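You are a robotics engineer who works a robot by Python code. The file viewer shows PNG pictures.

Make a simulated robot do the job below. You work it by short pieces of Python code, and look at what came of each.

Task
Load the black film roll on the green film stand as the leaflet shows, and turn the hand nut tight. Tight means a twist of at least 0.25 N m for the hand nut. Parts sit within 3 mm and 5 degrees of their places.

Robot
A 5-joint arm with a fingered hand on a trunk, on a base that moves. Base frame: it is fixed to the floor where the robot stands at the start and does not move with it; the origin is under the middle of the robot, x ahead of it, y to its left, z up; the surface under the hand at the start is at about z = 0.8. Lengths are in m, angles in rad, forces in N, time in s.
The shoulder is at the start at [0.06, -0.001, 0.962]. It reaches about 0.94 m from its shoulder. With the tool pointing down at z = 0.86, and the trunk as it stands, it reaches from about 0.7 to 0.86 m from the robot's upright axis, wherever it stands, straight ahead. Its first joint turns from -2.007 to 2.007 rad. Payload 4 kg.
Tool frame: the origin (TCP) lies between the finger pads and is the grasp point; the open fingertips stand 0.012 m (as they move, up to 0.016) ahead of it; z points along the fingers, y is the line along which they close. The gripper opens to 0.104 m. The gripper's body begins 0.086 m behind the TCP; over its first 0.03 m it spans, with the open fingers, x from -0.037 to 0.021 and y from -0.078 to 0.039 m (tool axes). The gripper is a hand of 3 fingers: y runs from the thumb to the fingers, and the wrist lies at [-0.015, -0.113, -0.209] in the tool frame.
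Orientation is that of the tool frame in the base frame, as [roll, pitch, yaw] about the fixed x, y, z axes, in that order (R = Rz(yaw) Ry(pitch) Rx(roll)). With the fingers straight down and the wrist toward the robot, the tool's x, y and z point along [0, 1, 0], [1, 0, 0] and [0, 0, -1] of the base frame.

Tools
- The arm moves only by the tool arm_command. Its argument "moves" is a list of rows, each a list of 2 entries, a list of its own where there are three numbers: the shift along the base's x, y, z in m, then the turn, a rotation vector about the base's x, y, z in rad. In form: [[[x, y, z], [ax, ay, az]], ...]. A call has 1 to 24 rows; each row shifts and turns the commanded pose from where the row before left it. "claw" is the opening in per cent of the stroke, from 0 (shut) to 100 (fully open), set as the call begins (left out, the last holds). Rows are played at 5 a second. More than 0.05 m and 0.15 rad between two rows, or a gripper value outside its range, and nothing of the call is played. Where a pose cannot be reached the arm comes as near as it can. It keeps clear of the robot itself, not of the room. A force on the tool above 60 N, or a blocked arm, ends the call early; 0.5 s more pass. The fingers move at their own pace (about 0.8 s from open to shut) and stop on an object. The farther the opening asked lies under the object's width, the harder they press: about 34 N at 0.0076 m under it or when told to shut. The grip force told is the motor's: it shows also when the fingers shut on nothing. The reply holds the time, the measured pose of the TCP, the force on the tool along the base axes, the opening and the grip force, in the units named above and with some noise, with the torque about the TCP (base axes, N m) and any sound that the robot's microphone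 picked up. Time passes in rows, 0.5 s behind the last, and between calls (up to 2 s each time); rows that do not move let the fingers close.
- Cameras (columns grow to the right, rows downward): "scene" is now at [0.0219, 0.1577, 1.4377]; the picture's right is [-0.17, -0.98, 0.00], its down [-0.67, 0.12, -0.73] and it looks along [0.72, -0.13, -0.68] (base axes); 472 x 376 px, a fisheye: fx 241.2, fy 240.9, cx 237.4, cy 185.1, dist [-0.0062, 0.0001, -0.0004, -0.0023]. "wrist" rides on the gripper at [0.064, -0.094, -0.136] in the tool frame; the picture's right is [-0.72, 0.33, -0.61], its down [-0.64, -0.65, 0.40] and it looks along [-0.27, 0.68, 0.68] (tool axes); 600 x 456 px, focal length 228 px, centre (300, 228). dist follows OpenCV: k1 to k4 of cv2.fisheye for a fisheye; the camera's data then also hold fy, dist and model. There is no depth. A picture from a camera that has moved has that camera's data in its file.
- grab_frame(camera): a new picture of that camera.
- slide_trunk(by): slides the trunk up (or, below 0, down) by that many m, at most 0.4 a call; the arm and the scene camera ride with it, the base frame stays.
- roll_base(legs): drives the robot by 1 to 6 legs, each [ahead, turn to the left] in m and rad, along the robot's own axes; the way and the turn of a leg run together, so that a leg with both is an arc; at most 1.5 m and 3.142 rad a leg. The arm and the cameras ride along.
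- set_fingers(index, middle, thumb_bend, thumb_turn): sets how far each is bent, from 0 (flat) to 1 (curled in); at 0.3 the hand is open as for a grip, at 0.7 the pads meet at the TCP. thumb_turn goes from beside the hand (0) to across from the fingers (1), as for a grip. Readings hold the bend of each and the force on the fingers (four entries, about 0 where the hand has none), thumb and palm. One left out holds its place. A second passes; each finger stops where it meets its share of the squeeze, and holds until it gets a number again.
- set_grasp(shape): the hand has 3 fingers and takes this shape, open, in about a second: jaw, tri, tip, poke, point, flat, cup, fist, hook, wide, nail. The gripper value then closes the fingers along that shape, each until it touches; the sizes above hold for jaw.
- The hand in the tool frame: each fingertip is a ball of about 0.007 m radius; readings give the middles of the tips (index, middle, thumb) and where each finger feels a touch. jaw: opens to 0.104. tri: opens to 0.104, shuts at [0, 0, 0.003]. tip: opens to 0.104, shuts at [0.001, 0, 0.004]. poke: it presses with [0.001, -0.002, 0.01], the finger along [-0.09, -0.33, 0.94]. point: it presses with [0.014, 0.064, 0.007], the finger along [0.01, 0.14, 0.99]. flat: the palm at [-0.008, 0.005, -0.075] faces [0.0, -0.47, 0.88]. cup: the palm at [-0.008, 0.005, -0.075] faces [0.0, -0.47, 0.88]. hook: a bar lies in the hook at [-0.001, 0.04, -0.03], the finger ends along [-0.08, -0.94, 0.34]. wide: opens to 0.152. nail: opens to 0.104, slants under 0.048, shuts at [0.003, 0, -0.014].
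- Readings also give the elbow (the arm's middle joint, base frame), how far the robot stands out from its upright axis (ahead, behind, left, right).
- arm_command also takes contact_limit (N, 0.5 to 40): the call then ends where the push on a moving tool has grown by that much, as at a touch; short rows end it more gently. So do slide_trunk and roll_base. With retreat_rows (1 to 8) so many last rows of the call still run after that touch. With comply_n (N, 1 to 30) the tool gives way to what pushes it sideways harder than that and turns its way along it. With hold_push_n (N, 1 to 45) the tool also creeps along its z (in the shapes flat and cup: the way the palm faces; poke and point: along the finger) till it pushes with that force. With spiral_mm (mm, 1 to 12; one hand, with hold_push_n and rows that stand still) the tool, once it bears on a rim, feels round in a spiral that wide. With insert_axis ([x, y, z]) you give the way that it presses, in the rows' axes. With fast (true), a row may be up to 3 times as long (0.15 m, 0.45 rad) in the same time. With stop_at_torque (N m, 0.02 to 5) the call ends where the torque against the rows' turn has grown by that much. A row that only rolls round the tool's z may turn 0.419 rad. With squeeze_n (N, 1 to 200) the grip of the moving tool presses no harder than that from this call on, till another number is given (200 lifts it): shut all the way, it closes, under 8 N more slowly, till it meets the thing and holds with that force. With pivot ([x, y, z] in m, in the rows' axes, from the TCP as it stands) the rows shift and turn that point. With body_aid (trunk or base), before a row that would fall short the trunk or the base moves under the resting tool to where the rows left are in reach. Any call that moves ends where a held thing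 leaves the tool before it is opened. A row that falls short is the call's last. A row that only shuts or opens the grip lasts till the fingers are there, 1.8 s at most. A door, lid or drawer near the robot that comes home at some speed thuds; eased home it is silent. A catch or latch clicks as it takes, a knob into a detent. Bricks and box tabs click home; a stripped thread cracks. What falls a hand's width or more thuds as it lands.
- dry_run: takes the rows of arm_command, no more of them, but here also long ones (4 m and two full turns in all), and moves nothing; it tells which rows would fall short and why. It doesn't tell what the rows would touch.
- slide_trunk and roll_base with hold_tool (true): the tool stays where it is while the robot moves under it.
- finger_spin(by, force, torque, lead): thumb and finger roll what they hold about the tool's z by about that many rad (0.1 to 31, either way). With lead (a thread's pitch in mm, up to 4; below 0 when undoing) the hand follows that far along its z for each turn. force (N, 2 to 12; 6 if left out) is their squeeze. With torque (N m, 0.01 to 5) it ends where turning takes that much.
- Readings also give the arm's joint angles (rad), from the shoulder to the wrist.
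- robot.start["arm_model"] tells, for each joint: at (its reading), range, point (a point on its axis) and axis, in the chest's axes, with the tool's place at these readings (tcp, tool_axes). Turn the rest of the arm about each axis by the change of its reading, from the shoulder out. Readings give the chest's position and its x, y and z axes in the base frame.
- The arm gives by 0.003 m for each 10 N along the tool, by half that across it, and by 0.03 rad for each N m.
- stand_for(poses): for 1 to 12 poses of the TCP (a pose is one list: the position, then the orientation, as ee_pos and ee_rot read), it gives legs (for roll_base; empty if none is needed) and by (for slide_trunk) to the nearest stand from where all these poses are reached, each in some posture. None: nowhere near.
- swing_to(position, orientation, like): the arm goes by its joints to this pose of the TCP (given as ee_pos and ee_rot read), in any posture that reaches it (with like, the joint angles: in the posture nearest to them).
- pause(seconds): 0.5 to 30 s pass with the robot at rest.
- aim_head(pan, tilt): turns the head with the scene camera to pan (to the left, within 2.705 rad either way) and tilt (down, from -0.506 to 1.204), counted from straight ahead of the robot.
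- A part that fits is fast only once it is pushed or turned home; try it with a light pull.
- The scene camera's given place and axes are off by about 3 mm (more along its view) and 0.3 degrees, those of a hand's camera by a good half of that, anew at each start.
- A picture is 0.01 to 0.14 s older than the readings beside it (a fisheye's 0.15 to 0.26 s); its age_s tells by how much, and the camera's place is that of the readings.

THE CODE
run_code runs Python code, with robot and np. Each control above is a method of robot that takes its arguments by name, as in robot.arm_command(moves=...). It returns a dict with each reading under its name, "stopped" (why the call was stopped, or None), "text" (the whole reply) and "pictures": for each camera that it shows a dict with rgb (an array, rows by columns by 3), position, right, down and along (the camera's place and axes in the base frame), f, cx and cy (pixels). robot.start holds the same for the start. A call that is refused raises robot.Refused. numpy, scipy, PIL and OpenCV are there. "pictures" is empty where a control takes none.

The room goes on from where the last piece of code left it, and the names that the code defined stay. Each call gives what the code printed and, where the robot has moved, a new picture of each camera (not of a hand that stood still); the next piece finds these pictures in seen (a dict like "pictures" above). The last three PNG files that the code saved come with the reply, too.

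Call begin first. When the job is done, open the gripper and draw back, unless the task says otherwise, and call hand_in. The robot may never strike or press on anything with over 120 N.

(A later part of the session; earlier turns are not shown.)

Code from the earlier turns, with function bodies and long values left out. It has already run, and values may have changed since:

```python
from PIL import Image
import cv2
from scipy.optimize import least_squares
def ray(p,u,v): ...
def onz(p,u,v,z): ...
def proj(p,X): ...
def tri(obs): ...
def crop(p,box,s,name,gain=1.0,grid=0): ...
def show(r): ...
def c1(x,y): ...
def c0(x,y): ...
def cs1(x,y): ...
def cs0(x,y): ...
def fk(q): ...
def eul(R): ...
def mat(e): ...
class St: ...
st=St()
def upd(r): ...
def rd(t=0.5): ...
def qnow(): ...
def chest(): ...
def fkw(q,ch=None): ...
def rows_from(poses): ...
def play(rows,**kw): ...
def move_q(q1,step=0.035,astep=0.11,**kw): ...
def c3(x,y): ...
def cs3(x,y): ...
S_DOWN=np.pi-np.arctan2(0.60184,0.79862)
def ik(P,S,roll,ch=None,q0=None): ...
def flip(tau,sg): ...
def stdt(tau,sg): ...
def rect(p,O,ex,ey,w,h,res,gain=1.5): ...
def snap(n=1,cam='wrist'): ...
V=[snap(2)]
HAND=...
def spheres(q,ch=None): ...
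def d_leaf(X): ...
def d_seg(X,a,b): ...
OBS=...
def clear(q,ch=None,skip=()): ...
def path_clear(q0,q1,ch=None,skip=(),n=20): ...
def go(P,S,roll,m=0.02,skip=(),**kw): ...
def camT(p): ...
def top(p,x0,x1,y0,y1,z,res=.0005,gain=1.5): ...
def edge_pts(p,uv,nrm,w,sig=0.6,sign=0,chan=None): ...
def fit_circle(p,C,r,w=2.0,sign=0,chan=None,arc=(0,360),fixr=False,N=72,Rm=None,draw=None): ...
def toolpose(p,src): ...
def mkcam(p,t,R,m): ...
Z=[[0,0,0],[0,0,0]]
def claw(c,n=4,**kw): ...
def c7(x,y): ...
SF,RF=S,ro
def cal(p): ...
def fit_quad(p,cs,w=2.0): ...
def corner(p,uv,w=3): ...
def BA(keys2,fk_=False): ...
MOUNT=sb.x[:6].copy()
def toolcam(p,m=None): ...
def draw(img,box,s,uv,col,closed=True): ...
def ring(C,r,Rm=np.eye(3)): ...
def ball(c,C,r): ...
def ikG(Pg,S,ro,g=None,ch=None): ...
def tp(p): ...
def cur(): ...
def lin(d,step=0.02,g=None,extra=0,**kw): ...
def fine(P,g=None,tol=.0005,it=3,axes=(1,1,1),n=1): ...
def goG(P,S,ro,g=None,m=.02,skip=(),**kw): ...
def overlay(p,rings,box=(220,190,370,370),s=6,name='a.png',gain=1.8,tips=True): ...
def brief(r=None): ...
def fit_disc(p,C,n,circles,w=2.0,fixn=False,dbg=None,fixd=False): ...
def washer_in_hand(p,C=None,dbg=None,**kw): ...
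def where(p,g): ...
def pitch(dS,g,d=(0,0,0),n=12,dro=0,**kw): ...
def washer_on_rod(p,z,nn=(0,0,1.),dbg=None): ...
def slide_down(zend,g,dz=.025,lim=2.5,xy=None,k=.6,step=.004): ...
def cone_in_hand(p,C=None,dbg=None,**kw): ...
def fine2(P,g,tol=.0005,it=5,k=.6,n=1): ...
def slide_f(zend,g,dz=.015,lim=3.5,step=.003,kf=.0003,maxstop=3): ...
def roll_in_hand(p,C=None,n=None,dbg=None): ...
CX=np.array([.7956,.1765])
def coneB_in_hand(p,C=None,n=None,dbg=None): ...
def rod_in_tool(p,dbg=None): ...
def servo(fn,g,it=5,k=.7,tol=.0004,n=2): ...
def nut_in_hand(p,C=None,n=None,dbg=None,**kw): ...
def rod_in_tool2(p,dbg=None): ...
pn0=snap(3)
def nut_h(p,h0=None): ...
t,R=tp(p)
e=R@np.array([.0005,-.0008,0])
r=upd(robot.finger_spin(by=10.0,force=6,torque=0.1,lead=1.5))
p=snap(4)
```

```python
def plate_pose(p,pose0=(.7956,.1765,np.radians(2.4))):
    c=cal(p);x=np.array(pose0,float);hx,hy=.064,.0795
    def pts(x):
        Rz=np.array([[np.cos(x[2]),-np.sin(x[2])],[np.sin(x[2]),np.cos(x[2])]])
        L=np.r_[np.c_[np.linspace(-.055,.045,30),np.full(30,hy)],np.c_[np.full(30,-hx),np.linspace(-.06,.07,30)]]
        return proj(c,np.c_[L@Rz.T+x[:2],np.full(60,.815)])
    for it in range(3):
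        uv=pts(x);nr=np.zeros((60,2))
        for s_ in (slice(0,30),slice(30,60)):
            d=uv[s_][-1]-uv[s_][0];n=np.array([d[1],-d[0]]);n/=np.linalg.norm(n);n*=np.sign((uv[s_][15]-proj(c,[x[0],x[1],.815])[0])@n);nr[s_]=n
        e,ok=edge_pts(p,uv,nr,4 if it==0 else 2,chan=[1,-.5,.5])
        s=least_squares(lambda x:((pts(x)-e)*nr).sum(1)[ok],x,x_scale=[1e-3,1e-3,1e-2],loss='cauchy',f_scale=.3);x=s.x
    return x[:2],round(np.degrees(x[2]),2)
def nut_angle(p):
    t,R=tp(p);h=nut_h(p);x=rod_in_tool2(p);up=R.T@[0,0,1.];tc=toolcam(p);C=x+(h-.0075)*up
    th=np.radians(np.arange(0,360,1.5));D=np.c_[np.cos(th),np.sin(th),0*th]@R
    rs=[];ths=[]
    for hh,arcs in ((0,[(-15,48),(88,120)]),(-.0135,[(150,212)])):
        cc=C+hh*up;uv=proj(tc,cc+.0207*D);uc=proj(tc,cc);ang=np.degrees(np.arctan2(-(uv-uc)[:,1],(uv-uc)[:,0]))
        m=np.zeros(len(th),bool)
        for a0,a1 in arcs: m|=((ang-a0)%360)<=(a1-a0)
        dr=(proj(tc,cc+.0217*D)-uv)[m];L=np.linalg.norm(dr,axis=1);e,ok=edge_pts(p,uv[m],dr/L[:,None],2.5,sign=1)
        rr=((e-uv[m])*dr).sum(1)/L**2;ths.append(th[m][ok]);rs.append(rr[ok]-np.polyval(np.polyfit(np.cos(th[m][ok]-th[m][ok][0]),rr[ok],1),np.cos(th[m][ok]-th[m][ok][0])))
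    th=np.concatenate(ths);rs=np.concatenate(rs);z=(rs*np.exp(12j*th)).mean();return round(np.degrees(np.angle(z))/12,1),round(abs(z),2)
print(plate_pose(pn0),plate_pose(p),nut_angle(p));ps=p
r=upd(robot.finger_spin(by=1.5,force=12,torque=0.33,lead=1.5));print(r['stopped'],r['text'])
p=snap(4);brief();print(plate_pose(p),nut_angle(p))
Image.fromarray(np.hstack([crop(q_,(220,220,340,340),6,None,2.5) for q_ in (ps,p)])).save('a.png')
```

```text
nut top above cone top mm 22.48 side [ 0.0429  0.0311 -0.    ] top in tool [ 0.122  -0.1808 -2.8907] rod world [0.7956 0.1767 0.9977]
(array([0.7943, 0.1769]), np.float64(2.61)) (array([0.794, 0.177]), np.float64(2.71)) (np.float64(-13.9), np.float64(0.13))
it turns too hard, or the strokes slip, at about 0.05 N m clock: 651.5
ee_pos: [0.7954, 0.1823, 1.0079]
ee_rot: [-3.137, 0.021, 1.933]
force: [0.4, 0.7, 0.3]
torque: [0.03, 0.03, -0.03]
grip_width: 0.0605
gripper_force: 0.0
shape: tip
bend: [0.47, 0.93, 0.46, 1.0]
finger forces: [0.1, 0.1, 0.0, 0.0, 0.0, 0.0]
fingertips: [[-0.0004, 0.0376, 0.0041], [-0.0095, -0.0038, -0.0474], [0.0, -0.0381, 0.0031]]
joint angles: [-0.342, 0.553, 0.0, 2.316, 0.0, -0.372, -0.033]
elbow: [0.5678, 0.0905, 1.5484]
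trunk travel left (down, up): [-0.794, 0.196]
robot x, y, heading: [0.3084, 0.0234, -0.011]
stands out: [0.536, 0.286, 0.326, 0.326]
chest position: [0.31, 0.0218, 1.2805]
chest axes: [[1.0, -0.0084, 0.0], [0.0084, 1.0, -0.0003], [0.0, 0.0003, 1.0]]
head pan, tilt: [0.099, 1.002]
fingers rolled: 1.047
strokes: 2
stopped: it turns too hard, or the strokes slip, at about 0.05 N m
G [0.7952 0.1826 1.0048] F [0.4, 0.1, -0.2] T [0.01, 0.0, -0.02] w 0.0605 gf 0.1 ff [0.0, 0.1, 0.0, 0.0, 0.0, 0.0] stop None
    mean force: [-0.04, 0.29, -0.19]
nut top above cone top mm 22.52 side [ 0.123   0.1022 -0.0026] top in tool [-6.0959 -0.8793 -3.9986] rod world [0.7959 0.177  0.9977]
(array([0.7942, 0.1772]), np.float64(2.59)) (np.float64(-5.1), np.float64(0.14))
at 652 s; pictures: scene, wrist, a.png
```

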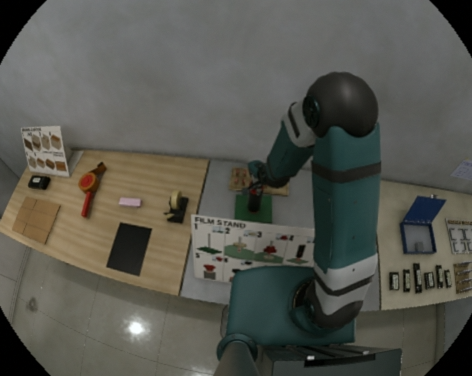

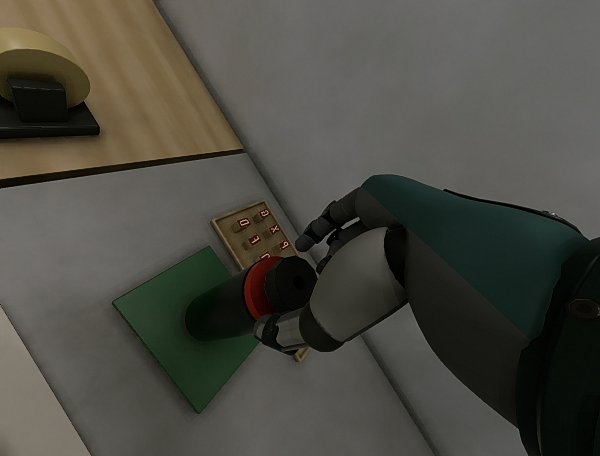

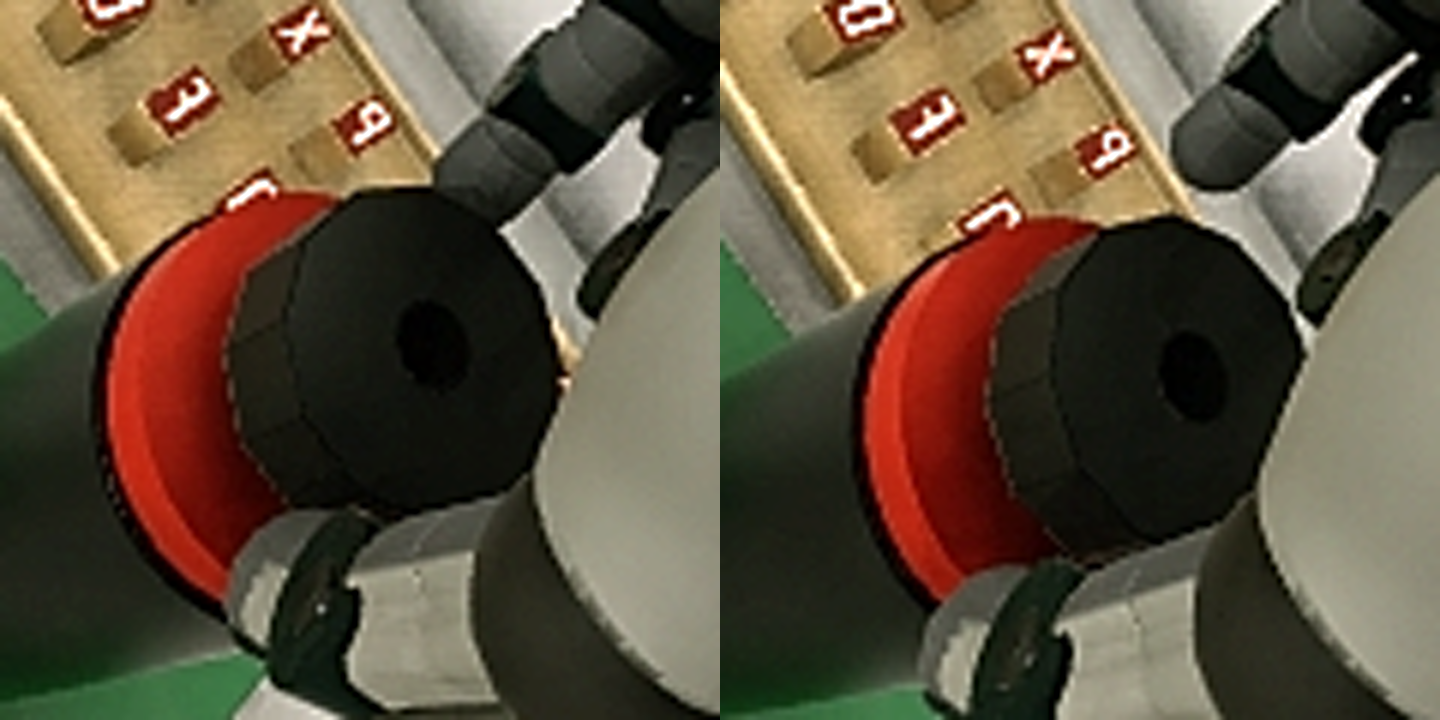

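```python
lin([0,0,.04],step=.008,contact_limit=4);brief();print(qnow())
def Sof(ro): return np.pi-np.arctan(0.60184/0.79862/np.cos(ro))
AX=np.array([.7958,.1768,1.0057])
q,ok=ikG(AX+[0,0,.045],Sof(-.25),-.25);t1,R1,_=fkw(q);print(q,ok,clear(q))
r=upd(robot.swing_to(position=[float(x) for x in t1],orientation=[float(x) for x in eul(R1)],like=[float(x) for x in (q[0],q[1],0,q[2],0,q[3],q[4])]));brief();print(qnow())
for ro_ in (-.25,0,.25,.4):
    q,ok=ikG(AX,Sof(ro_),ro_);R1=fkw(q)[1];print(ro_,ok,q,np.degrees(np.arctan2(R1[1,1],R1[0,1])).round(1),R1[2].round(3),clear(q,skip=('rod','stack')))
```

```text
G [0.7932 0.1831 1.0452] F [-1.0, 0.4, -0.7] T [0.02, -0.01, 0.01] w 0.0605 gf 0.2 ff [0.0, 0.0, 0.1, 0.0, 0.0, 0.0] stop None
[-0.344  0.428  2.334 -0.265 -0.031]
[-0.3474  0.4101  2.3418 -0.2714 -0.25  ] True {'leaf': (0.083, 'h6'), 'wall': (0.2, 'h5'), 'table': (0.268, 'h10'), 'rod': (0.076, 'h10'), 'stack': (0.078, 'h10')}
G [0.7969 0.1772 1.0506] F [-0.3, 0.3, 0.6] T [-0.02, 0.01, -0.03] w 0.0605 gf 0.0 ff [0.0, 0.0, 0.0, 0.1, 0.0, 0.1] stop None
[-0.349  0.41   2.34  -0.271 -0.257]
-0.25 True [-0.3475  0.5494  2.3256 -0.3945 -0.25  ] 30.8 [-0.152 -0.    -0.988] {'leaf': (0.046, 'h6'), 'wall': (0.2, 'h5'), 'table': (0.223, 'h10')}
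0 True [-0.3261  0.55    2.3225 -0.3768  0.    ] 18.2 [-0. -0. -1.] {'leaf': (0.065, 'h6'), 'wall': (0.193, 'h5'), 'table': (0.223, 'h10')}
0.25 True [-0.3067  0.5563  2.3437 -0.4194  0.25  ] 5.7 [ 0.152 -0.    -0.988] {'leaf': (0.078, 'h6'), 'wall': (0.191, 'h5'), 'table': (0.223, 'h10')}
0.4 True [-0.2965  0.5649  2.3668 -0.4759  0.4   ] -1.6 [ 0.246 -0.    -0.969] {'leaf': (0.084, 'h6'), 'wall': (0.191, 'h10'), 'table': (0.222, 'h10')}
at 655 s; pictures: scene, wrist
```

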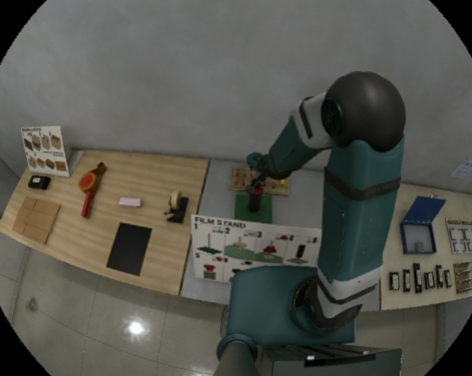

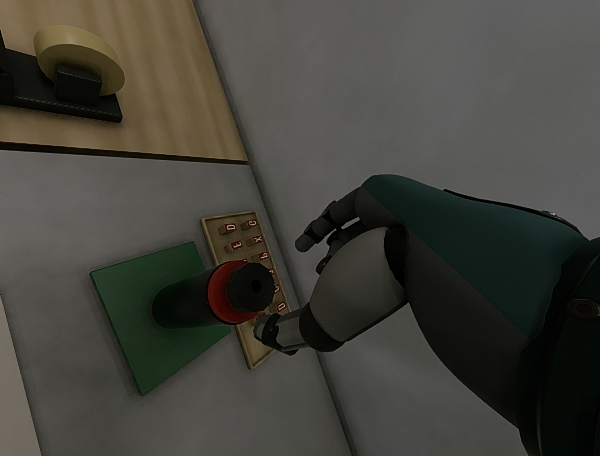

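```python
GP=np.array([0,-.0004,.0035])
p=snap();X=where(p,GP);lin(AX-X,g=GP,step=.006,contact_limit=3)
def axis_pt(p):
    t,R=tp(p);return rod_in_tool2(p)+(AX[2]-.9977)*(R.T@[0,0,1.])
p=servo(axis_pt,GP,tol=.0005,it=4);print(where(p,GP))
def meanT(n=6):
    T=[];F=[]
    for i in range(n):
        r=upd(robot.arm_command(moves=[Z]));T.append(r['torque']);F.append(r.get('mean force') or r['force'])
    return np.mean(T,0),np.mean(F,0)
T0,F0=meanT();print(T0,F0)
pt0=snap(4);print(nut_angle(pt0),plate_pose(pt0))
r=claw(0,n=8,squeeze_n=22);brief();print(r['fingertips']);print(meanT(4))
```

```text
err [ 1.7586 -0.0552  0.1592]
err [0.1234 0.685  0.9952]
err [0.3207 0.0042 0.7222]
[0.7951 0.1771 1.005 ]
[-0.0033  0.0083  0.0033] [-0.06   -0.0533 -0.1333]
nut top above cone top mm 22.38 side [ 0.0218  0.0211 -0.0034] top in tool [-1.3547 -0.1325 -3.9775] rod world [0.7954 0.1771 0.9977]
(np.float64(-4.3), np.float64(0.07)) (array([0.7927, 0.1771]), np.float64(2.41))
G [0.7964 0.1789 1.0045] F [1.5, 0.2, 0.3] T [0.03, -0.03, 0.07] w 0.032 gf 21.2 ff [21.7, 0.0, 0.0, 0.0, 20.2, 0.0] stop None
    mean force: [0.84, 0.42, 0.07]
    touch: [[-0.0014, 0.0204, 0.0044], -, [0.0002, -0.0216, 0.0035]]
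[[-0.001, 0.023, 0.0039], [-0.0082, -0.0034, -0.0573], [-0.0013, -0.0263, 0.0028]]
(array([ 0.015 , -0.0325,  0.1025]), array([ 1.6375,  0.0375, -0.13  ]))
at 667 s; pictures: scene, wrist
```

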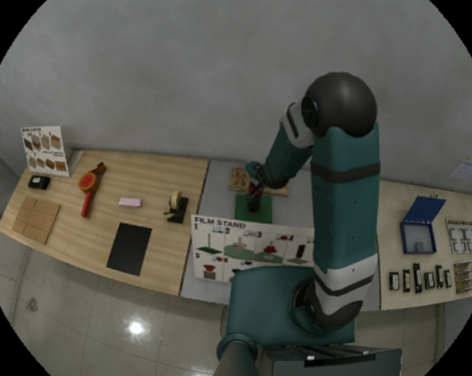

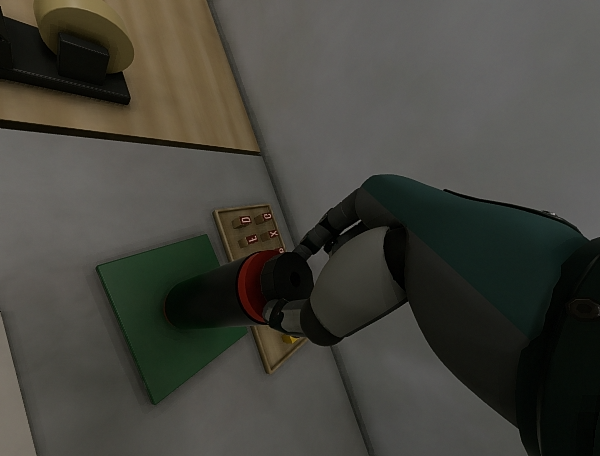

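```python
ro_cmd=-.25
def twist(dro,F=None,n=4):
    global ro_cmd
    poses=[];d=np.zeros(3) if F is None else np.clip(np.array(F)*.00015,-.0005,.0005)
    for s_ in np.linspace(0,1,n+1):
        ro_=ro_cmd+dro*s_;q,ok=ikG(AX+d*s_,Sof(ro_),ro_,GP);poses.append(fkw(q)[:2])
    r=play(rows_from(poses),contact_limit=6);ro_cmd+=dro;return r
T,F=meanT(2)
for i in range(6):
    r=twist(.04,F);T,F=meanT(4)
    print(round(ro_cmd,2),qnow()[4],'T',T,'F',F,st.r['finger forces'],st.r['touch'],[l for l in r['text'].split('\n') if 'sound' in l or 'heard' in l])
    if r['stopped'] or T[2]>.33 or np.linalg.norm(F[:2])>4: break
p=snap(4);print(nut_angle(p),plate_pose(p))
```

```text
-0.21 -0.208 T [ 0.0225 -0.07    0.16  ] F [ 1.8325 -2.1125  0.0075] [21.0, 0.0, 0.1, 0.0, 21.0, 0.0] [[-0.0009, 0.0195, 0.0039], None, [-0.0008, -0.0217, 0.0027]] []
-0.17 -0.173 T [-0.02  -0.015  0.24 ] F [ 0.055  -2.6225  1.0825] [19.8, 0.0, 0.0, 0.0, 21.6, 0.0] [[-0.0001, 0.0184, 0.005], None, [0.0015, -0.0223, 0.0023]] []
-0.13 -0.136 T [ 0.0075 -0.0675  0.3025] F [ 2.3625 -3.0575  0.395 ] [21.3, 0.0, 0.1, 0.1, 20.7, 0.1] [[0.0012, 0.019, 0.0041], None, [0.0013, -0.0214, 0.003]] []
-0.09 -0.091 T [ 0.02 -0.06  0.18] F [0.4625 2.44   0.235 ] [21.9, 0.0, 0.0, 0.0, 19.6, 0.1] [[0.0016, 0.0183, 0.0033], None, [0.0041, -0.0213, 0.003]] []
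-0.05 -0.051 T [ 0.035 -0.055  0.055] F [-1.36    5.8925  0.12  ] [21.5, 0.0, 0.0, 0.0, 20.6, 0.1] [[0.0014, 0.0193, 0.0033], None, [0.0015, -0.0214, 0.0035]] []
nut top above cone top mm 22.35 side [-0.0194 -0.0153  0.0005] top in tool [-1.1767 -0.9915 -4.3243] rod world [0.7956 0.1766 0.9977]
(np.float64(-5.0), np.float64(0.1)) (array([0.7939, 0.1767]), np.float64(2.57))
at 681 s; pictures: scene, wrist
```

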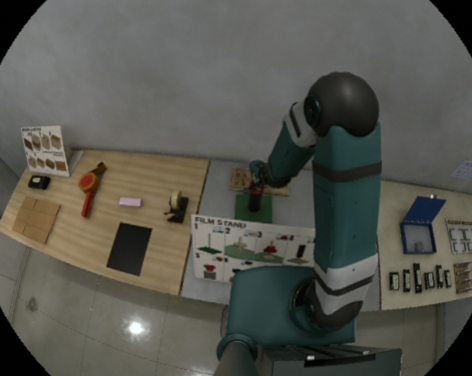

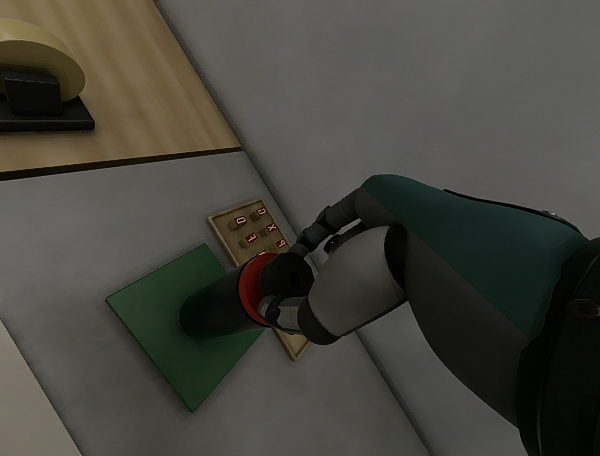

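```python
r=claw(58,n=6);brief()
p=snap(4);print(nut_angle(p),plate_pose(p))
def roll_to(ro1):
    global ro_cmd
    r=twist(ro1-ro_cmd,None,n=6);return r
# flats face azimuths: corner angle +15 deg + k*30
for ro_ in (-.3,-.2,-.1,0,.1,.2):
    q,ok=ikG(AX,Sof(ro_),ro_);R1=fkw(q)[1];print(ro_,np.degrees(np.arctan2(R1[1,1],R1[0,1])).round(1))
crop(p,(220,220,340,340),7,'a.png',2.8);
```

```text
G [0.7966 0.1769 1.0037] F [0.3, 0.5, -0.4] T [-0.02, -0.04, 0.0] w 0.0611 gf 0.1 ff [0.0, 0.1, 0.0, 0.1, 0.0, 0.0] stop None
    mean force: [-0.33, 1.27, 0.13]
nut top above cone top mm 22.32 side [-0.0399 -0.031   0.0012] top in tool [-0.2071 -0.9515 -4.808 ] rod world [0.7954 0.1765 0.9977]
(np.float64(-7.6), np.float64(0.14)) (array([0.7938, 0.1765]), np.float64(2.71))
-0.3 33.5
-0.2 28.4
-0.1 23.4
0 18.3
0.1 13.3
0.2 8.3
at 684 s; pictures: scene, wrist, a.png
```

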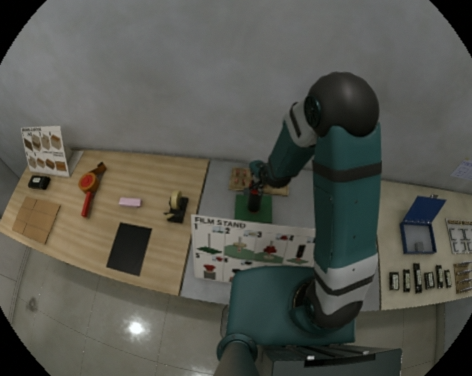

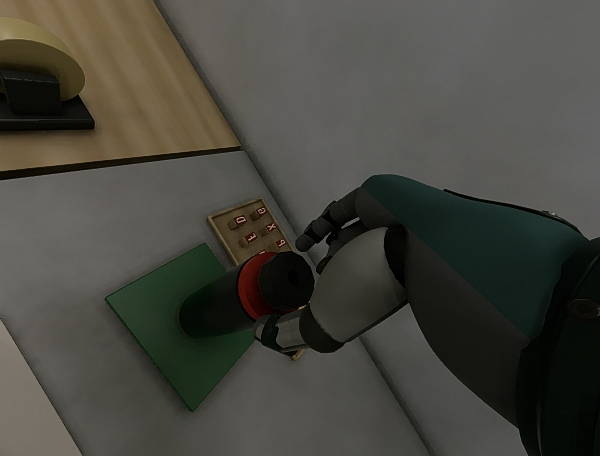

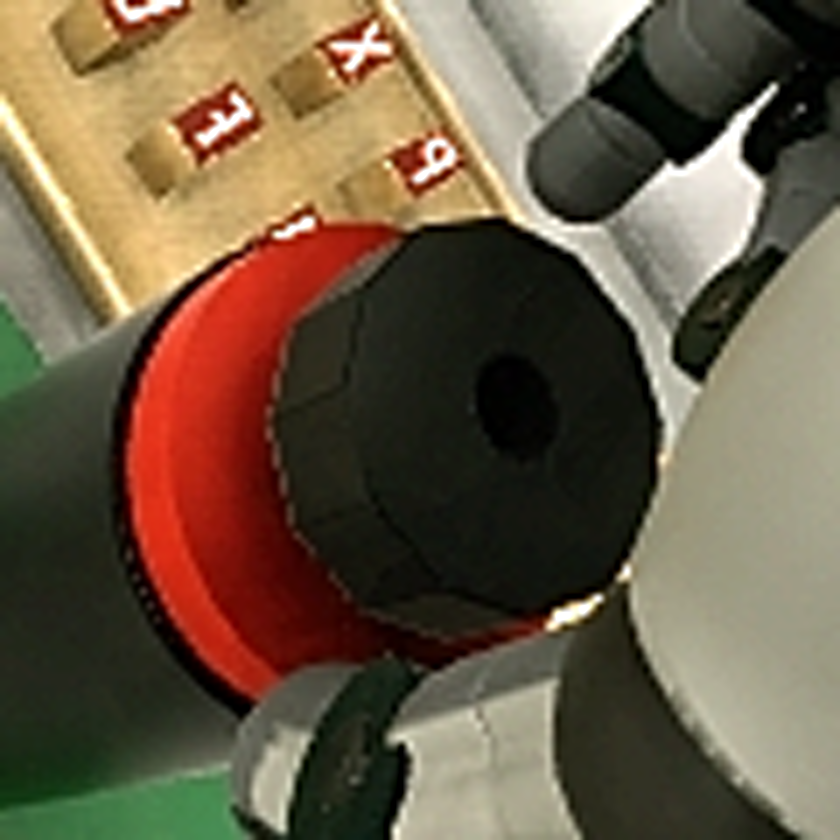

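```python
roll_to(-.33)
p=servo(axis_pt,GP,tol=.0005,it=4);print(where(p,GP),qnow())
pt0=snap(4);print(nut_angle(pt0),plate_pose(pt0))
r=claw(0,n=8,squeeze_n=34);brief();T,F=meanT(3);print(T,F)
for i in range(10):
    r=twist(.03,F,n=3);T,F=meanT(4)
    print(round(ro_cmd,2),'T',T,'F',F,st.r['finger forces'],st.r['touch'],[l for l in r['text'].split('\n') if 'sound' in l or 'heard' in l])
    if r['stopped'] or T[2]>.365 or np.linalg.norm(F[:2])>4.5: break
p=snap(4);print(nut_angle(p),plate_pose(p))
```

```text
err [-1.9316  0.4354  0.7812]
err [0.112  0.3039 0.2352]
[0.7967 0.1767 1.0055] [-0.354  0.553  2.33  -0.419 -0.323]
nut top above cone top mm 22.46 side [-0.0597 -0.0616  0.0117] top in tool [-1.2445 -0.0943 -3.5849] rod world [0.7968 0.177  0.9977]
(np.float64(-2.8), np.float64(0.16)) (array([0.794 , 0.1771]), np.float64(2.4))
G [0.7966 0.1766 1.0043] F [-0.2, -0.3, 0.5] T [0.01, 0.05, 0.02] w 0.0302 gf 33.9 ff [32.0, 0.0, 0.0, 0.0, 32.4, 0.1] stop None
    mean force: [-0.02, -0.02, 0.12]
    touch: [[0.0, 0.0195, 0.0039], -, [0.0003, -0.0211, 0.0026]]
[0.0067 0.0033 0.04  ] [-0.1667 -0.6133 -0.1067]
-0.3 T [ 0.01   -0.0225  0.0375] F [ 0.3075 -2.0675  0.06  ] [31.7, 0.0, 0.0, 0.0, 32.8, 0.1] [[-0.0002, 0.0197, 0.0043], None, [-0.0017, -0.0207, 0.003]] []
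-0.27 T [ 0.02   -0.035   0.1625] F [ 0.7725 -0.7925 -0.155 ] [33.3, 0.0, 0.1, 0.0, 32.7, 0.0] [[0.0003, 0.021, 0.0036], None, [-0.0009, -0.0211, 0.0037]] []
-0.24 T [ 0.0325 -0.0275  0.26  ] F [ 1.395  1.255 -0.505] [34.4, 0.0, 0.0, 0.0, 32.6, 0.1] [[0.0002, 0.0202, 0.004], None, [-0.0003, -0.0202, 0.0031]] []
-0.21 T [0.02  0.    0.345] F [ 0.115   1.635  -0.0975] [32.4, 0.1, 0.0, 0.0, 32.0, 0.0] [[-0.0009, 0.0195, 0.0033], None, [-0.0004, -0.0215, 0.0028]] []
-0.18 T [ 0.0275 -0.045   0.345 ] F [-0.7175  0.4025 -0.5775] [31.9, 0.0, 0.1, 0.0, 32.6, 0.1] [[-0.0017, 0.0194, 0.004], None, [-0.0002, -0.0206, 0.0031]] []
-0.15 T [-0.0025 -0.0375  0.3175] F [ 0.195   1.1725 -0.585 ] [33.1, 0.1, 0.1, 0.1, 32.2, 0.0] [[-0.0013, 0.0204, 0.004], None, [-0.0001, -0.0202, 0.003]] []
-0.12 T [ 0.0275 -0.05    0.3225] F [-1.7275  0.82   -0.58  ] [31.9, 0.1, 0.0, 0.1, 33.3, 0.0] [[-0.0011, 0.0203, 0.0036], None, [-0.0003, -0.021, 0.0026]] []
-0.09 T [ 0.015  -0.075   0.3025] F [ 0.535   1.79   -0.4625] [33.4, 0.1, 0.0, 0.0, 31.9, 0.0] [[-0.001, 0.02, 0.004], None, [0.0001, -0.0201, 0.0016]] []
-0.06 T [ 0.015  -0.0725  0.2975] F [0.7325 1.7625 0.05  ] [33.3, 0.0, 0.0, 0.0, 32.2, 0.1] [[-0.0013, 0.0193, 0.0034], None, [-0.0011, -0.0199, 0.0014]] []
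-0.03 T [ 0.025 -0.11   0.325] F [ 1.51    1.1775 -0.3025] [33.9, 0.0, 0.1, 0.0, 31.8, 0.0] [[-0.0007, 0.0199, 0.0043], None, [-0.0007, -0.0199, 0.0016]] []
nut top above cone top mm 22.13 side [-0.0528 -0.0403  0.001 ] top in tool [-0.8193 -0.0595 -4.4423] rod world [0.7958 0.1775 0.9977]
(np.float64(12.0), np.float64(0.15)) (array([0.7943, 0.1774]), np.float64(2.7))
at 715 s; pictures: scene, wrist
```

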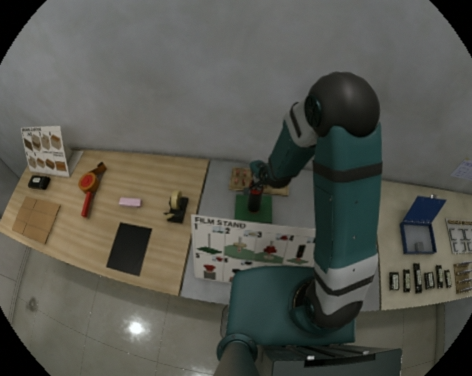

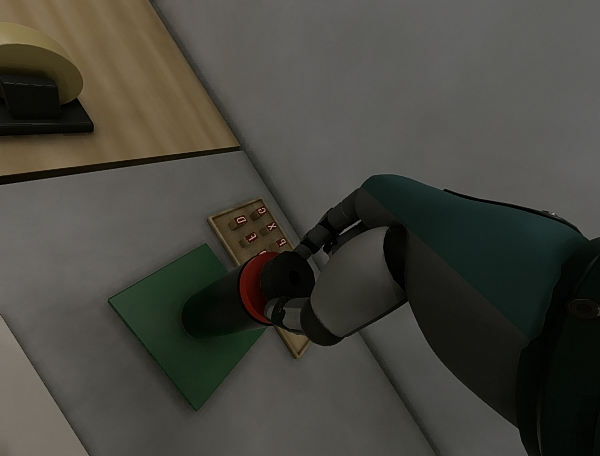

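```python
STD=('clock','ee_','force','mean force','torque','grip','shape','bend','finger','touch','joint','elbow','trunk','robot x','stands','chest','head')
def odd(r): return [l for l in r['text'].split('\n') if not l.startswith(STD)]
def seqT(n=4):
    T=[];F=[];O=[]
    for i in range(n):
        r=upd(robot.arm_command(moves=[Z]));T.append(r['torque']);F.append(r.get('mean force') or r['force']);O+=odd(r)
    return np.array(T),np.mean(F,0),O
Ts,F,O=seqT(4);print(Ts[:,2],F,O)
for i in range(7):
    r=twist(.045,F,n=3);Ts,F,O=seqT(3)
    print(round(ro_cmd,3),'Tz',r['torque'][2],Ts[:,2],'Txy',Ts.mean(0)[:2],'F',F,st.r['touch'],odd(r),O)
    if r['stopped'] or Ts[:,2].mean()>.39 or np.linalg.norm(F[:2])>4.5: break
p=snap(4);print(nut_angle(p),plate_pose(p))
```

```text
[0.3  0.28 0.28 0.28] [1.725  1.4125 0.03  ] []
0.015 Tz 0.35 [0.35 0.36 0.28] Txy [-0.01 -0.08] F [-1.65    1.3067 -0.32  ] [[-0.001, 0.0192, 0.0041], None, [-0.0008, -0.0213, 0.003]] [] []
0.06 Tz 0.38 [0.37 0.36 0.38] Txy [-0.0233 -0.07  ] F [ 0.9667  0.1833 -0.4367] [[-0.0013, 0.0199, 0.0035], None, [-0.0009, -0.0207, 0.0031]] [] []
0.105 Tz 0.45 [0.4  0.43 0.47] Txy [-0.0033 -0.07  ] F [ 1.8133 -1.2767 -0.17  ] [[-0.0011, 0.0205, 0.0046], None, [-0.0011, -0.0209, 0.0031]] [] []
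nut top above cone top mm 22.41 side [-0.0265 -0.0172 -0.0016] top in tool [-1.2466  0.2623 -3.6702] rod world [0.7962 0.1763 0.9977]
(np.float64(4.7), np.float64(0.05)) (array([0.7947, 0.1767]), np.float64(2.6))
at 722 s; pictures: scene, wrist
```

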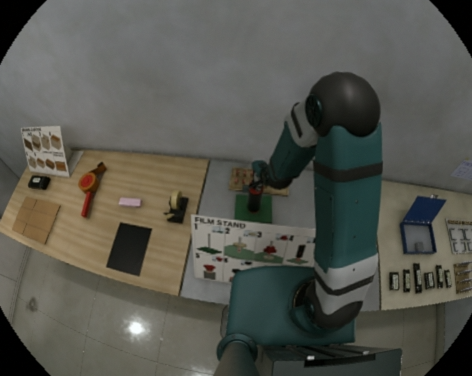

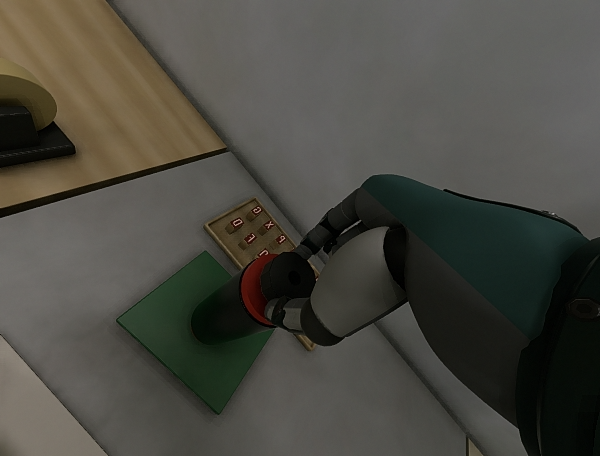

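```python
Ts,F,O=seqT(3);print(Ts[:,2],O)
r=claw(62,n=6,squeeze_n=200);brief();print(odd(r))
p=snap(4);print(nut_angle(p),plate_pose(p))
lin([0,0,.06],step=.008,contact_limit=4);brief()
OBS['stack']=lambda X:d_seg(X,(*CX,.82),(*CX,.99))-.03
goG([.79,.19,1.2],S_DOWN+.2,0)
upd(robot.set_grasp(shape='jaw'))
goG([.77,.22,1.22],S_DOWN+.6,-1.2)
goG([.76,.29,1.15],SF,RF)
for P in ([.80,.29,.88],[.79,.30,.87],[.77,.31,.87]):
    q,ok=ikG(P,SF,RF);t1,R1,_=fkw(q);c=mkcam(p,t1,R1,MOUNT);print(P,ok,c['position'],proj(c,[[*CX,.995],[*CX,.82]]),clear(q))
```

```text
[0.45 0.39 0.38] []
G [0.7959 0.1777 1.0046] F [-0.7, 0.1, 0.0] T [0.03, -0.01, -0.01] w 0.0642 gf 0.1 ff [0.0, 0.1, 0.1, 0.0, 0.0, 0.0] stop None
    mean force: [0.21, -0.35, -0.39]
[]
nut top above cone top mm 22.29 side [-0.0043 -0.0028 -0.0003] top in tool [-0.6064  0.2183 -4.241 ] rod world [0.7962 0.177  0.9977]
(np.float64(5.8), np.float64(0.09)) (array([0.7946, 0.177 ]), np.float64(2.55))
G [0.7958 0.1768 1.0657] F [0.5, -0.2, -0.2] T [0.02, 0.01, 0.02] w 0.0642 gf 0.1 ff [0.1, 0.1, 0.1, 0.1, 0.0, 0.0] stop None
[0.8, 0.29, 0.88] True [0.8868 0.3032 1.0305] [[116.2864  31.7673]
 [179.7449 252.0495]] {'leaf': (0.062, 'fore'), 'wall': (0.099, 'fore'), 'table': (0.094, 'h10'), 'rod': (0.112, 'h10'), 'stack': (0.087, 'h10')}
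[0.79, 0.3, 0.87] True [0.8764 0.3156 1.0205] [[ 72.7577  -6.9064]
 [164.3229 246.0737]] {'leaf': (0.052, 'fore'), 'wall': (0.113, 'fore'), 'table': (0.084, 'h10'), 'rod': (0.123, 'h10'), 'stack': (0.099, 'h10')}
[0.77, 0.31, 0.87] True [0.8557 0.3291 1.0205] [[  8.8387 -19.1149]
 [142.1935 250.8481]] {'leaf': (0.069, 'fore'), 'wall': (0.138, 'fore'), 'table': (0.084, 'h10'), 'rod': (0.134, 'h6'), 'stack': (0.111, 'h6')}
at 738 s; pictures: scene, wrist
```

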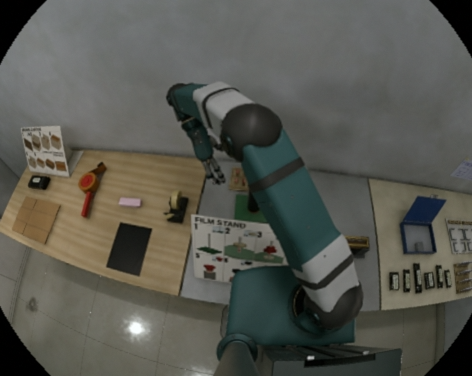

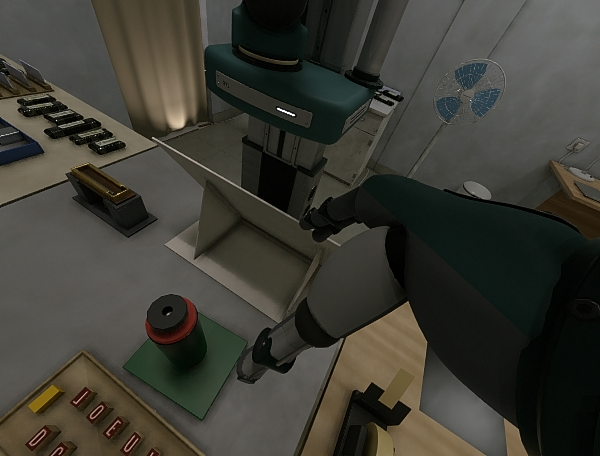

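```python
HAND[10]=((0,0.052,-0.03),.022);HAND.append(((0,.06,0),.02));HAND.append(((0,-.06,0),.012))
OBS['tray']=lambda X:max(X[2]-.835,.875-X[0],X[1]-.295)
OBS['wood']=lambda X:max(X[2]-.92,.40-X[1]) if X[1]<.5 else X[2]-.95
claw(30,n=3)
rng=np.random.default_rng(0);best=[];qc=qnow()
for i in range(1500):
    q=np.array([rng.uniform(-.85,-.5),rng.uniform(1.1,1.7),rng.uniform(.7,1.4),rng.uniform(1.2,1.95),rng.uniform(-2.99,-2.2)])
    t1,R1,_=fkw(q);c=mkcam(p,t1,R1,MOUNT)
    if c['position'][2]>1.012: continue
    uv=proj(c,[[*CX,1.0],[*CX,.82]])
    if not(30<uv[0,0]<400 and 25<uv[0,1]<160 and (np.array([*CX,1.0])-c['position'])@c['along']>.03): continue
    m=min(v[0] for v in clear(q).values());best.append((m,q,c['position'],uv.ravel(),t1))
best.sort(key=lambda x:-x[0])
for b in best[:6]: print(*b,path_clear(qc,b[1]))
```

```text
0.03 [-0.6145  1.5252  0.8441  1.895  -2.7312] [0.8633 0.2619 1.0043] [175.0547  75.5851 130.0661 367.8681] [0.7269 0.2333 0.9042] {'leaf': (0.061, 'h11'), 'wall': (0.118, 'fore'), 'table': (0.066, 'h12'), 'rod': (0.055, 'h12'), 'stack': (0.03, 'h12'), 'tray': (0.072, 'h12'), 'wood': (0.038, 'h2')}
0.008 [-0.5771  1.365   1.1683  1.6414 -2.7231] [0.8387 0.2221 1.0114] [188.2133  99.7672 140.6799 416.5161] [0.7097 0.2036 0.8999] {'leaf': (0.056, 'h11'), 'wall': (0.131, 'fore'), 'table': (0.067, 'h12'), 'rod': (0.032, 'h12'), 'stack': (0.008, 'h12'), 'tray': (0.081, 'h12'), 'wood': (0.058, 'h2')}
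-0.0 [-0.5337  1.4916  1.0311  1.8756 -2.7503] [0.8468 0.2013 0.9849] [295.2516  76.4711 138.3961 522.0053] [0.6974 0.1781 0.9039] {'leaf': (0.055, 'h11'), 'wall': (0.116, 'fore'), 'table': (0.059, 'h12'), 'rod': (0.023, 'h12'), 'stack': (-0.002, 'h12'), 'tray': (0.082, 'h8'), 'wood': (0.04, 'fore')}
-0.001 [-0.5714  1.5872  0.7975  1.8937 -2.6036] [0.8637 0.2364 0.9895] [205.344   46.1808 175.9481 388.8537] [0.73   0.2104 0.8853] {'leaf': (0.065, 'h11'), 'wall': (0.107, 'fore'), 'table': (0.049, 'h12'), 'rod': (0.024, 'h12'), 'stack': (-0.001, 'h12'), 'tray': (0.061, 'h12'), 'wood': (0.027, 'h1')}
-0.003 [-0.5131  1.519   0.9481  1.921  -2.9108] [0.8666 0.2003 0.9758] [346.7526  91.3497 134.3875 454.5212] [0.7127 0.1833 0.9021] {'leaf': (0.061, 'h11'), 'wall': (0.103, 'fore'), 'table': (0.055, 'h12'), 'rod': (0.021, 'h12'), 'stack': (-0.003, 'h12'), 'tray': (0.077, 'h8'), 'wood': (0.044, 'fore')}
-0.004 [-0.541   1.3138  1.2712  1.6177 -2.8664] [0.836  0.1989 1.0087] [268.4867 142.9801 115.1132 460.5479] [0.6981 0.1853 0.9076] {'leaf': (0.054, 'h11'), 'wall': (0.13, 'fore'), 'table': (0.071, 'h12'), 'rod': (0.019, 'h6'), 'stack': (-0.004, 'h6'), 'tray': (0.089, 'h12'), 'wood': (0.068, 'h1')}
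at 740 s; pictures: scene, wrist
```

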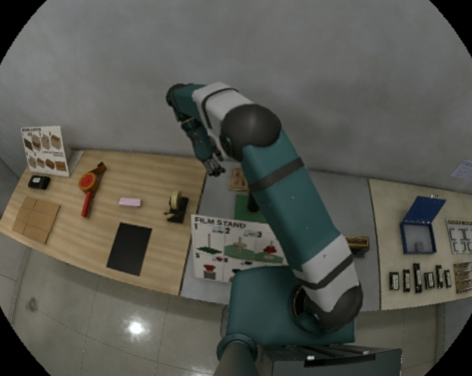

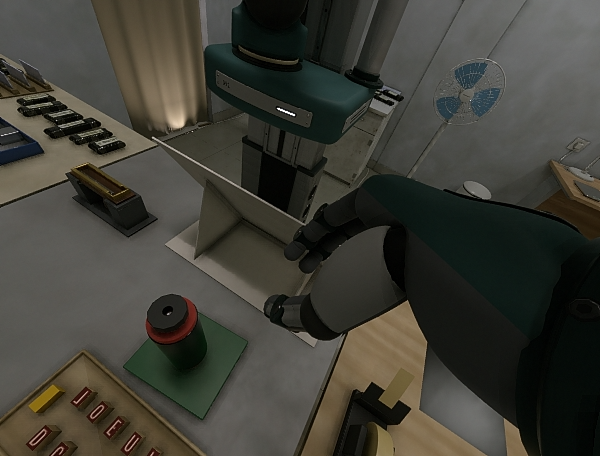

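```python
qv=best[0][1].copy();qv[0]=-.635
print(path_clear(qnow(),qv))
r=move_q(qv,step=.015,contact_limit=4);brief()
pv=snap(5);c=cal(pv);print(c['position'])
o=c['position'];d=np.r_[CX-o[:2],0];d/=np.linalg.norm(d);ex=np.cross(d,[0,0,1.]);ey=np.array([0,0,-1.])
im=rect(c,np.array([*CX,1.03])-.06*ex,ex,ey,.12,.24,.0002,2.0)
for z in (.815,.823,.832,.9815,.9902,1.012):
    y=int((1.03-z)/.0002);cv2.line(im,(0,y),(60,y),(0,255,255),1);cv2.putText(im,str(z),(2,y-3),0,.5,(0,255,255),1)
im2=rect(c,np.array([*CX,1.025])-.04*ex,ex,ey,.08,.06,.0001,2.5)
Image.fromarray(im).save('a.png');Image.fromarray(im2).save('b.png')
```

```text
{'leaf': (0.059, 'h11'), 'wall': (0.123, 'fore'), 'table': (0.066, 'h12'), 'rod': (0.064, 'h12'), 'stack': (0.039, 'h12'), 'tray': (0.075, 'h12'), 'wood': (0.038, 'h2')}
G [0.7201 0.2377 0.9016] F [0.7, -0.2, -0.2] T [0.02, 0.02, -0.03] w 0.0294 gf 0.0 ff [0.0, 0.0, 0.1, 0.0, 0.1, 0.0] stop None
[0.8565 0.2714 1.0042]
at 751 s; pictures: scene, wrist, a.png, b.png
```

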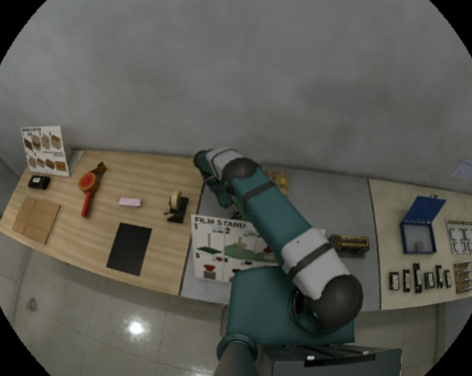

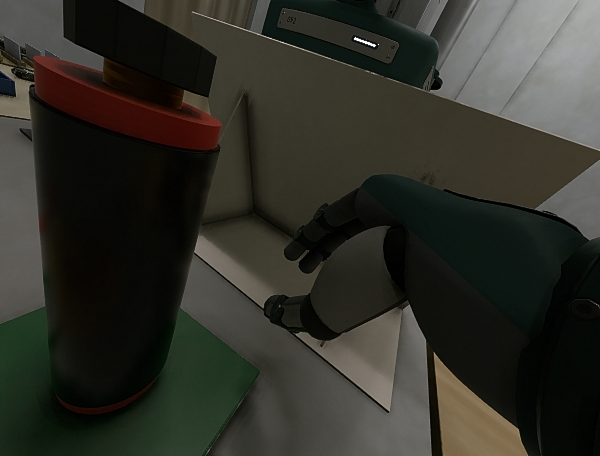

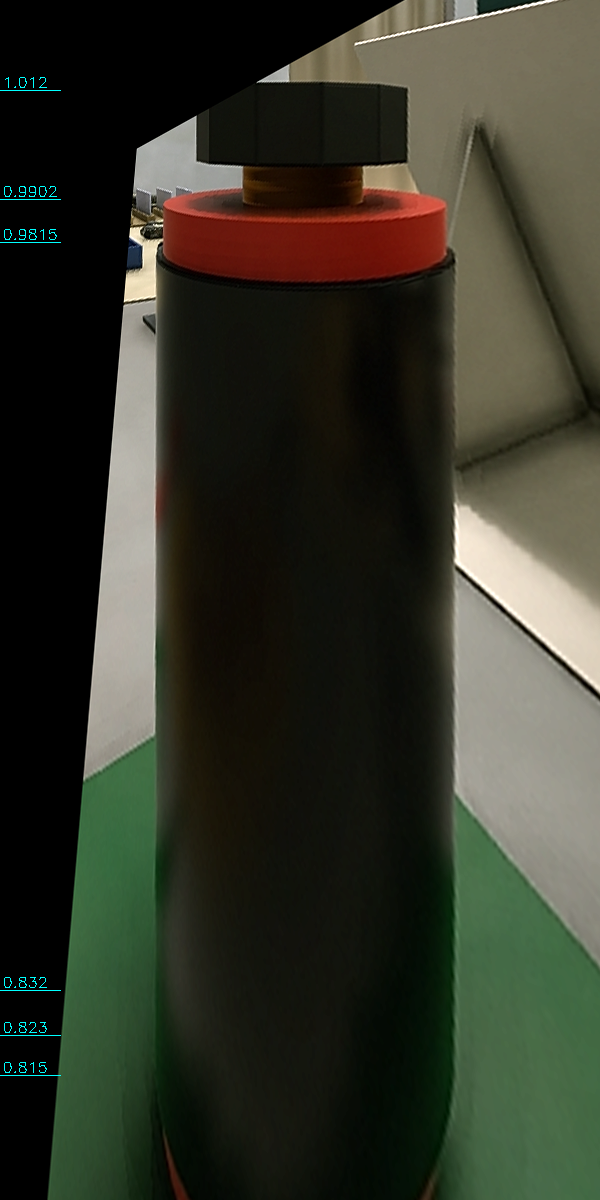

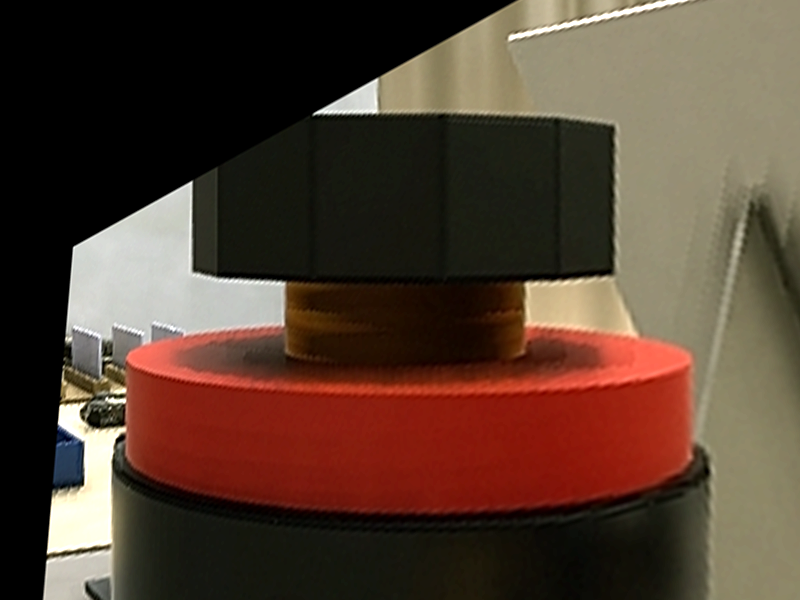

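```python
qu,ok=ikG([.75,.27,1.15],SF,RF);print(ok,path_clear(qnow(),qu))
r=move_q(qu,step=.02,contact_limit=5);brief()
goG([.77,.18,1.25],S_DOWN+.6,-1.2)
goG([.785,.138,1.25],S_DOWN+.3,0)
claw(100,n=4)
r=upd(robot.slide_trunk(by=.11));brief()
pf=snap(3)
ref=top(cal(V[7]),.42,1.06,-.4,.45,.803,.001);now=top(cal(pf),.42,1.06,-.4,.45,.803,.001)
Image.fromarray(np.hstack([ref,now])).save('a.png')
r=upd(robot.roll_base(legs=[[-.28,0]]));brief()
r=upd(robot.aim_head(pan=0,tilt=.85));print(r['robot x, y, heading'],odd(r))
```

```text
True {'leaf': (0.054, 'h11'), 'wall': (0.124, 'fore'), 'table': (0.066, 'h12'), 'rod': (0.064, 'h12'), 'stack': (0.039, 'h12'), 'tray': (0.076, 'h12'), 'wood': (0.037, 'h2')}
G [0.751  0.2703 1.1518] F [0.3, 0.4, -0.5] T [-0.01, 0.0, -0.03] w 0.0294 gf 0.1 ff [0.1, 0.0, 0.1, 0.0, 0.0, 0.1] stop None
G [0.7827 0.1397 1.3598] F [-0.2, 0.8, -0.1] T [-0.04, 0.01, 0.02] w 0.0972 gf 0.0 ff [0.0, 0.0, 0.1, 0.0, 0.0, 0.0] stop None
G [0.5021 0.1404 1.3601] F [-0.2, -0.2, 0.0] T [0.01, -0.01, 0.03] w 0.0972 gf 0.2 ff [0.1, 0.0, 0.1, 0.1, 0.0, 0.0] stop None
[0.0279, 0.022, -0.012] []
at 786 s; pictures: scene, wrist, a.png
```

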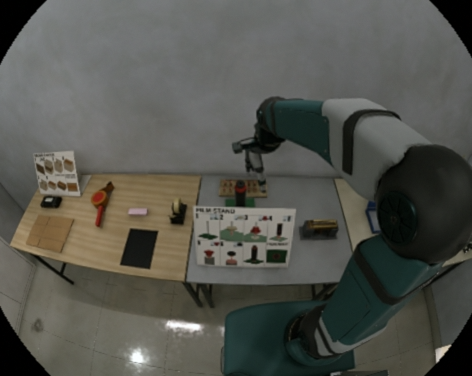

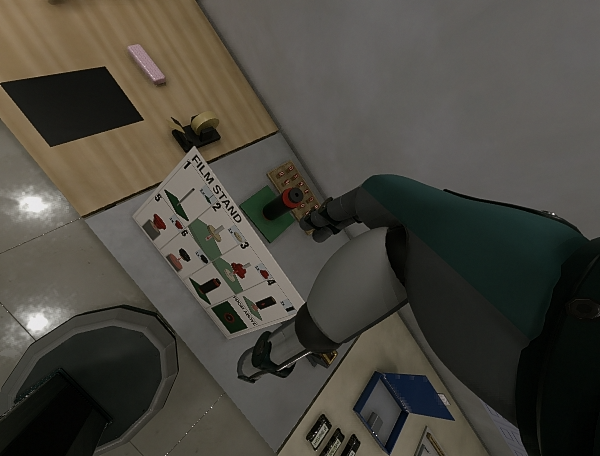

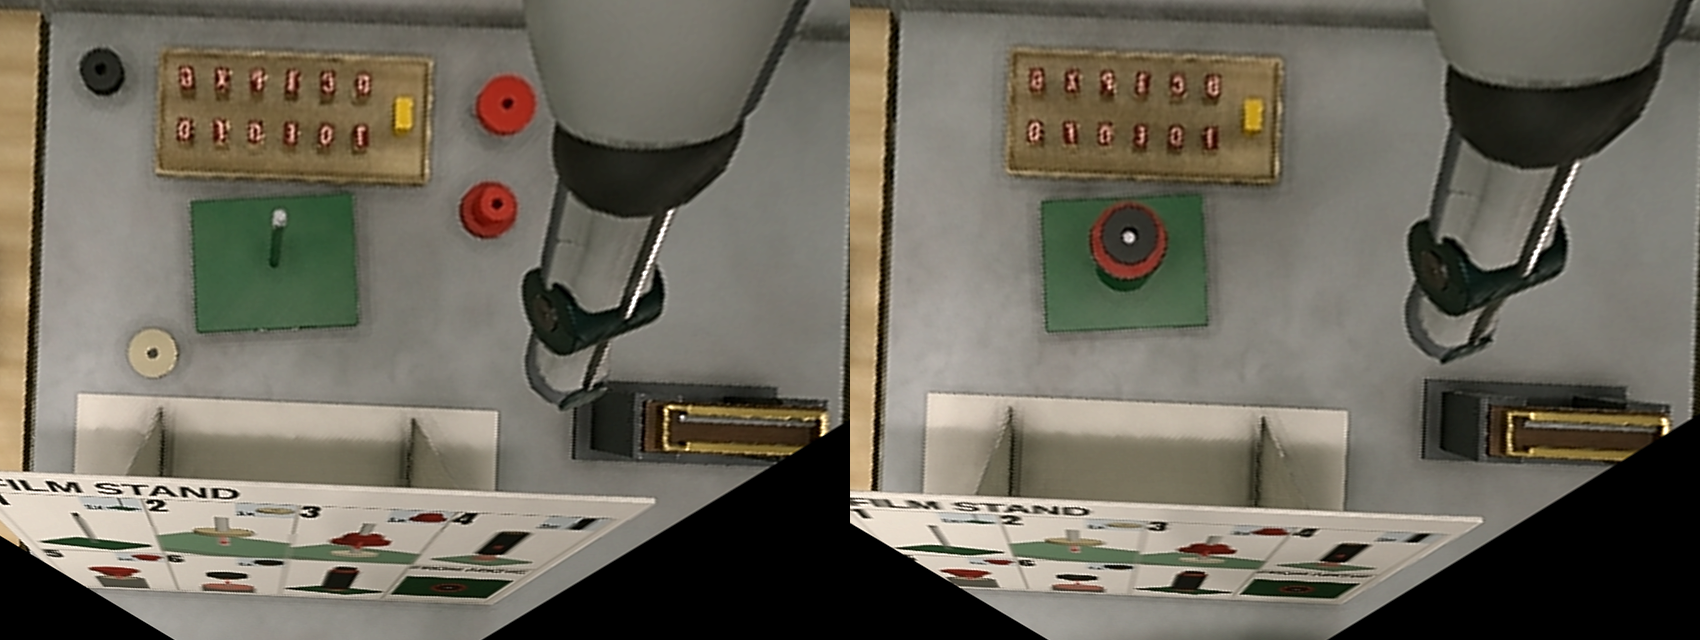

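Request:
hand_in()

```text
Handed in.
```

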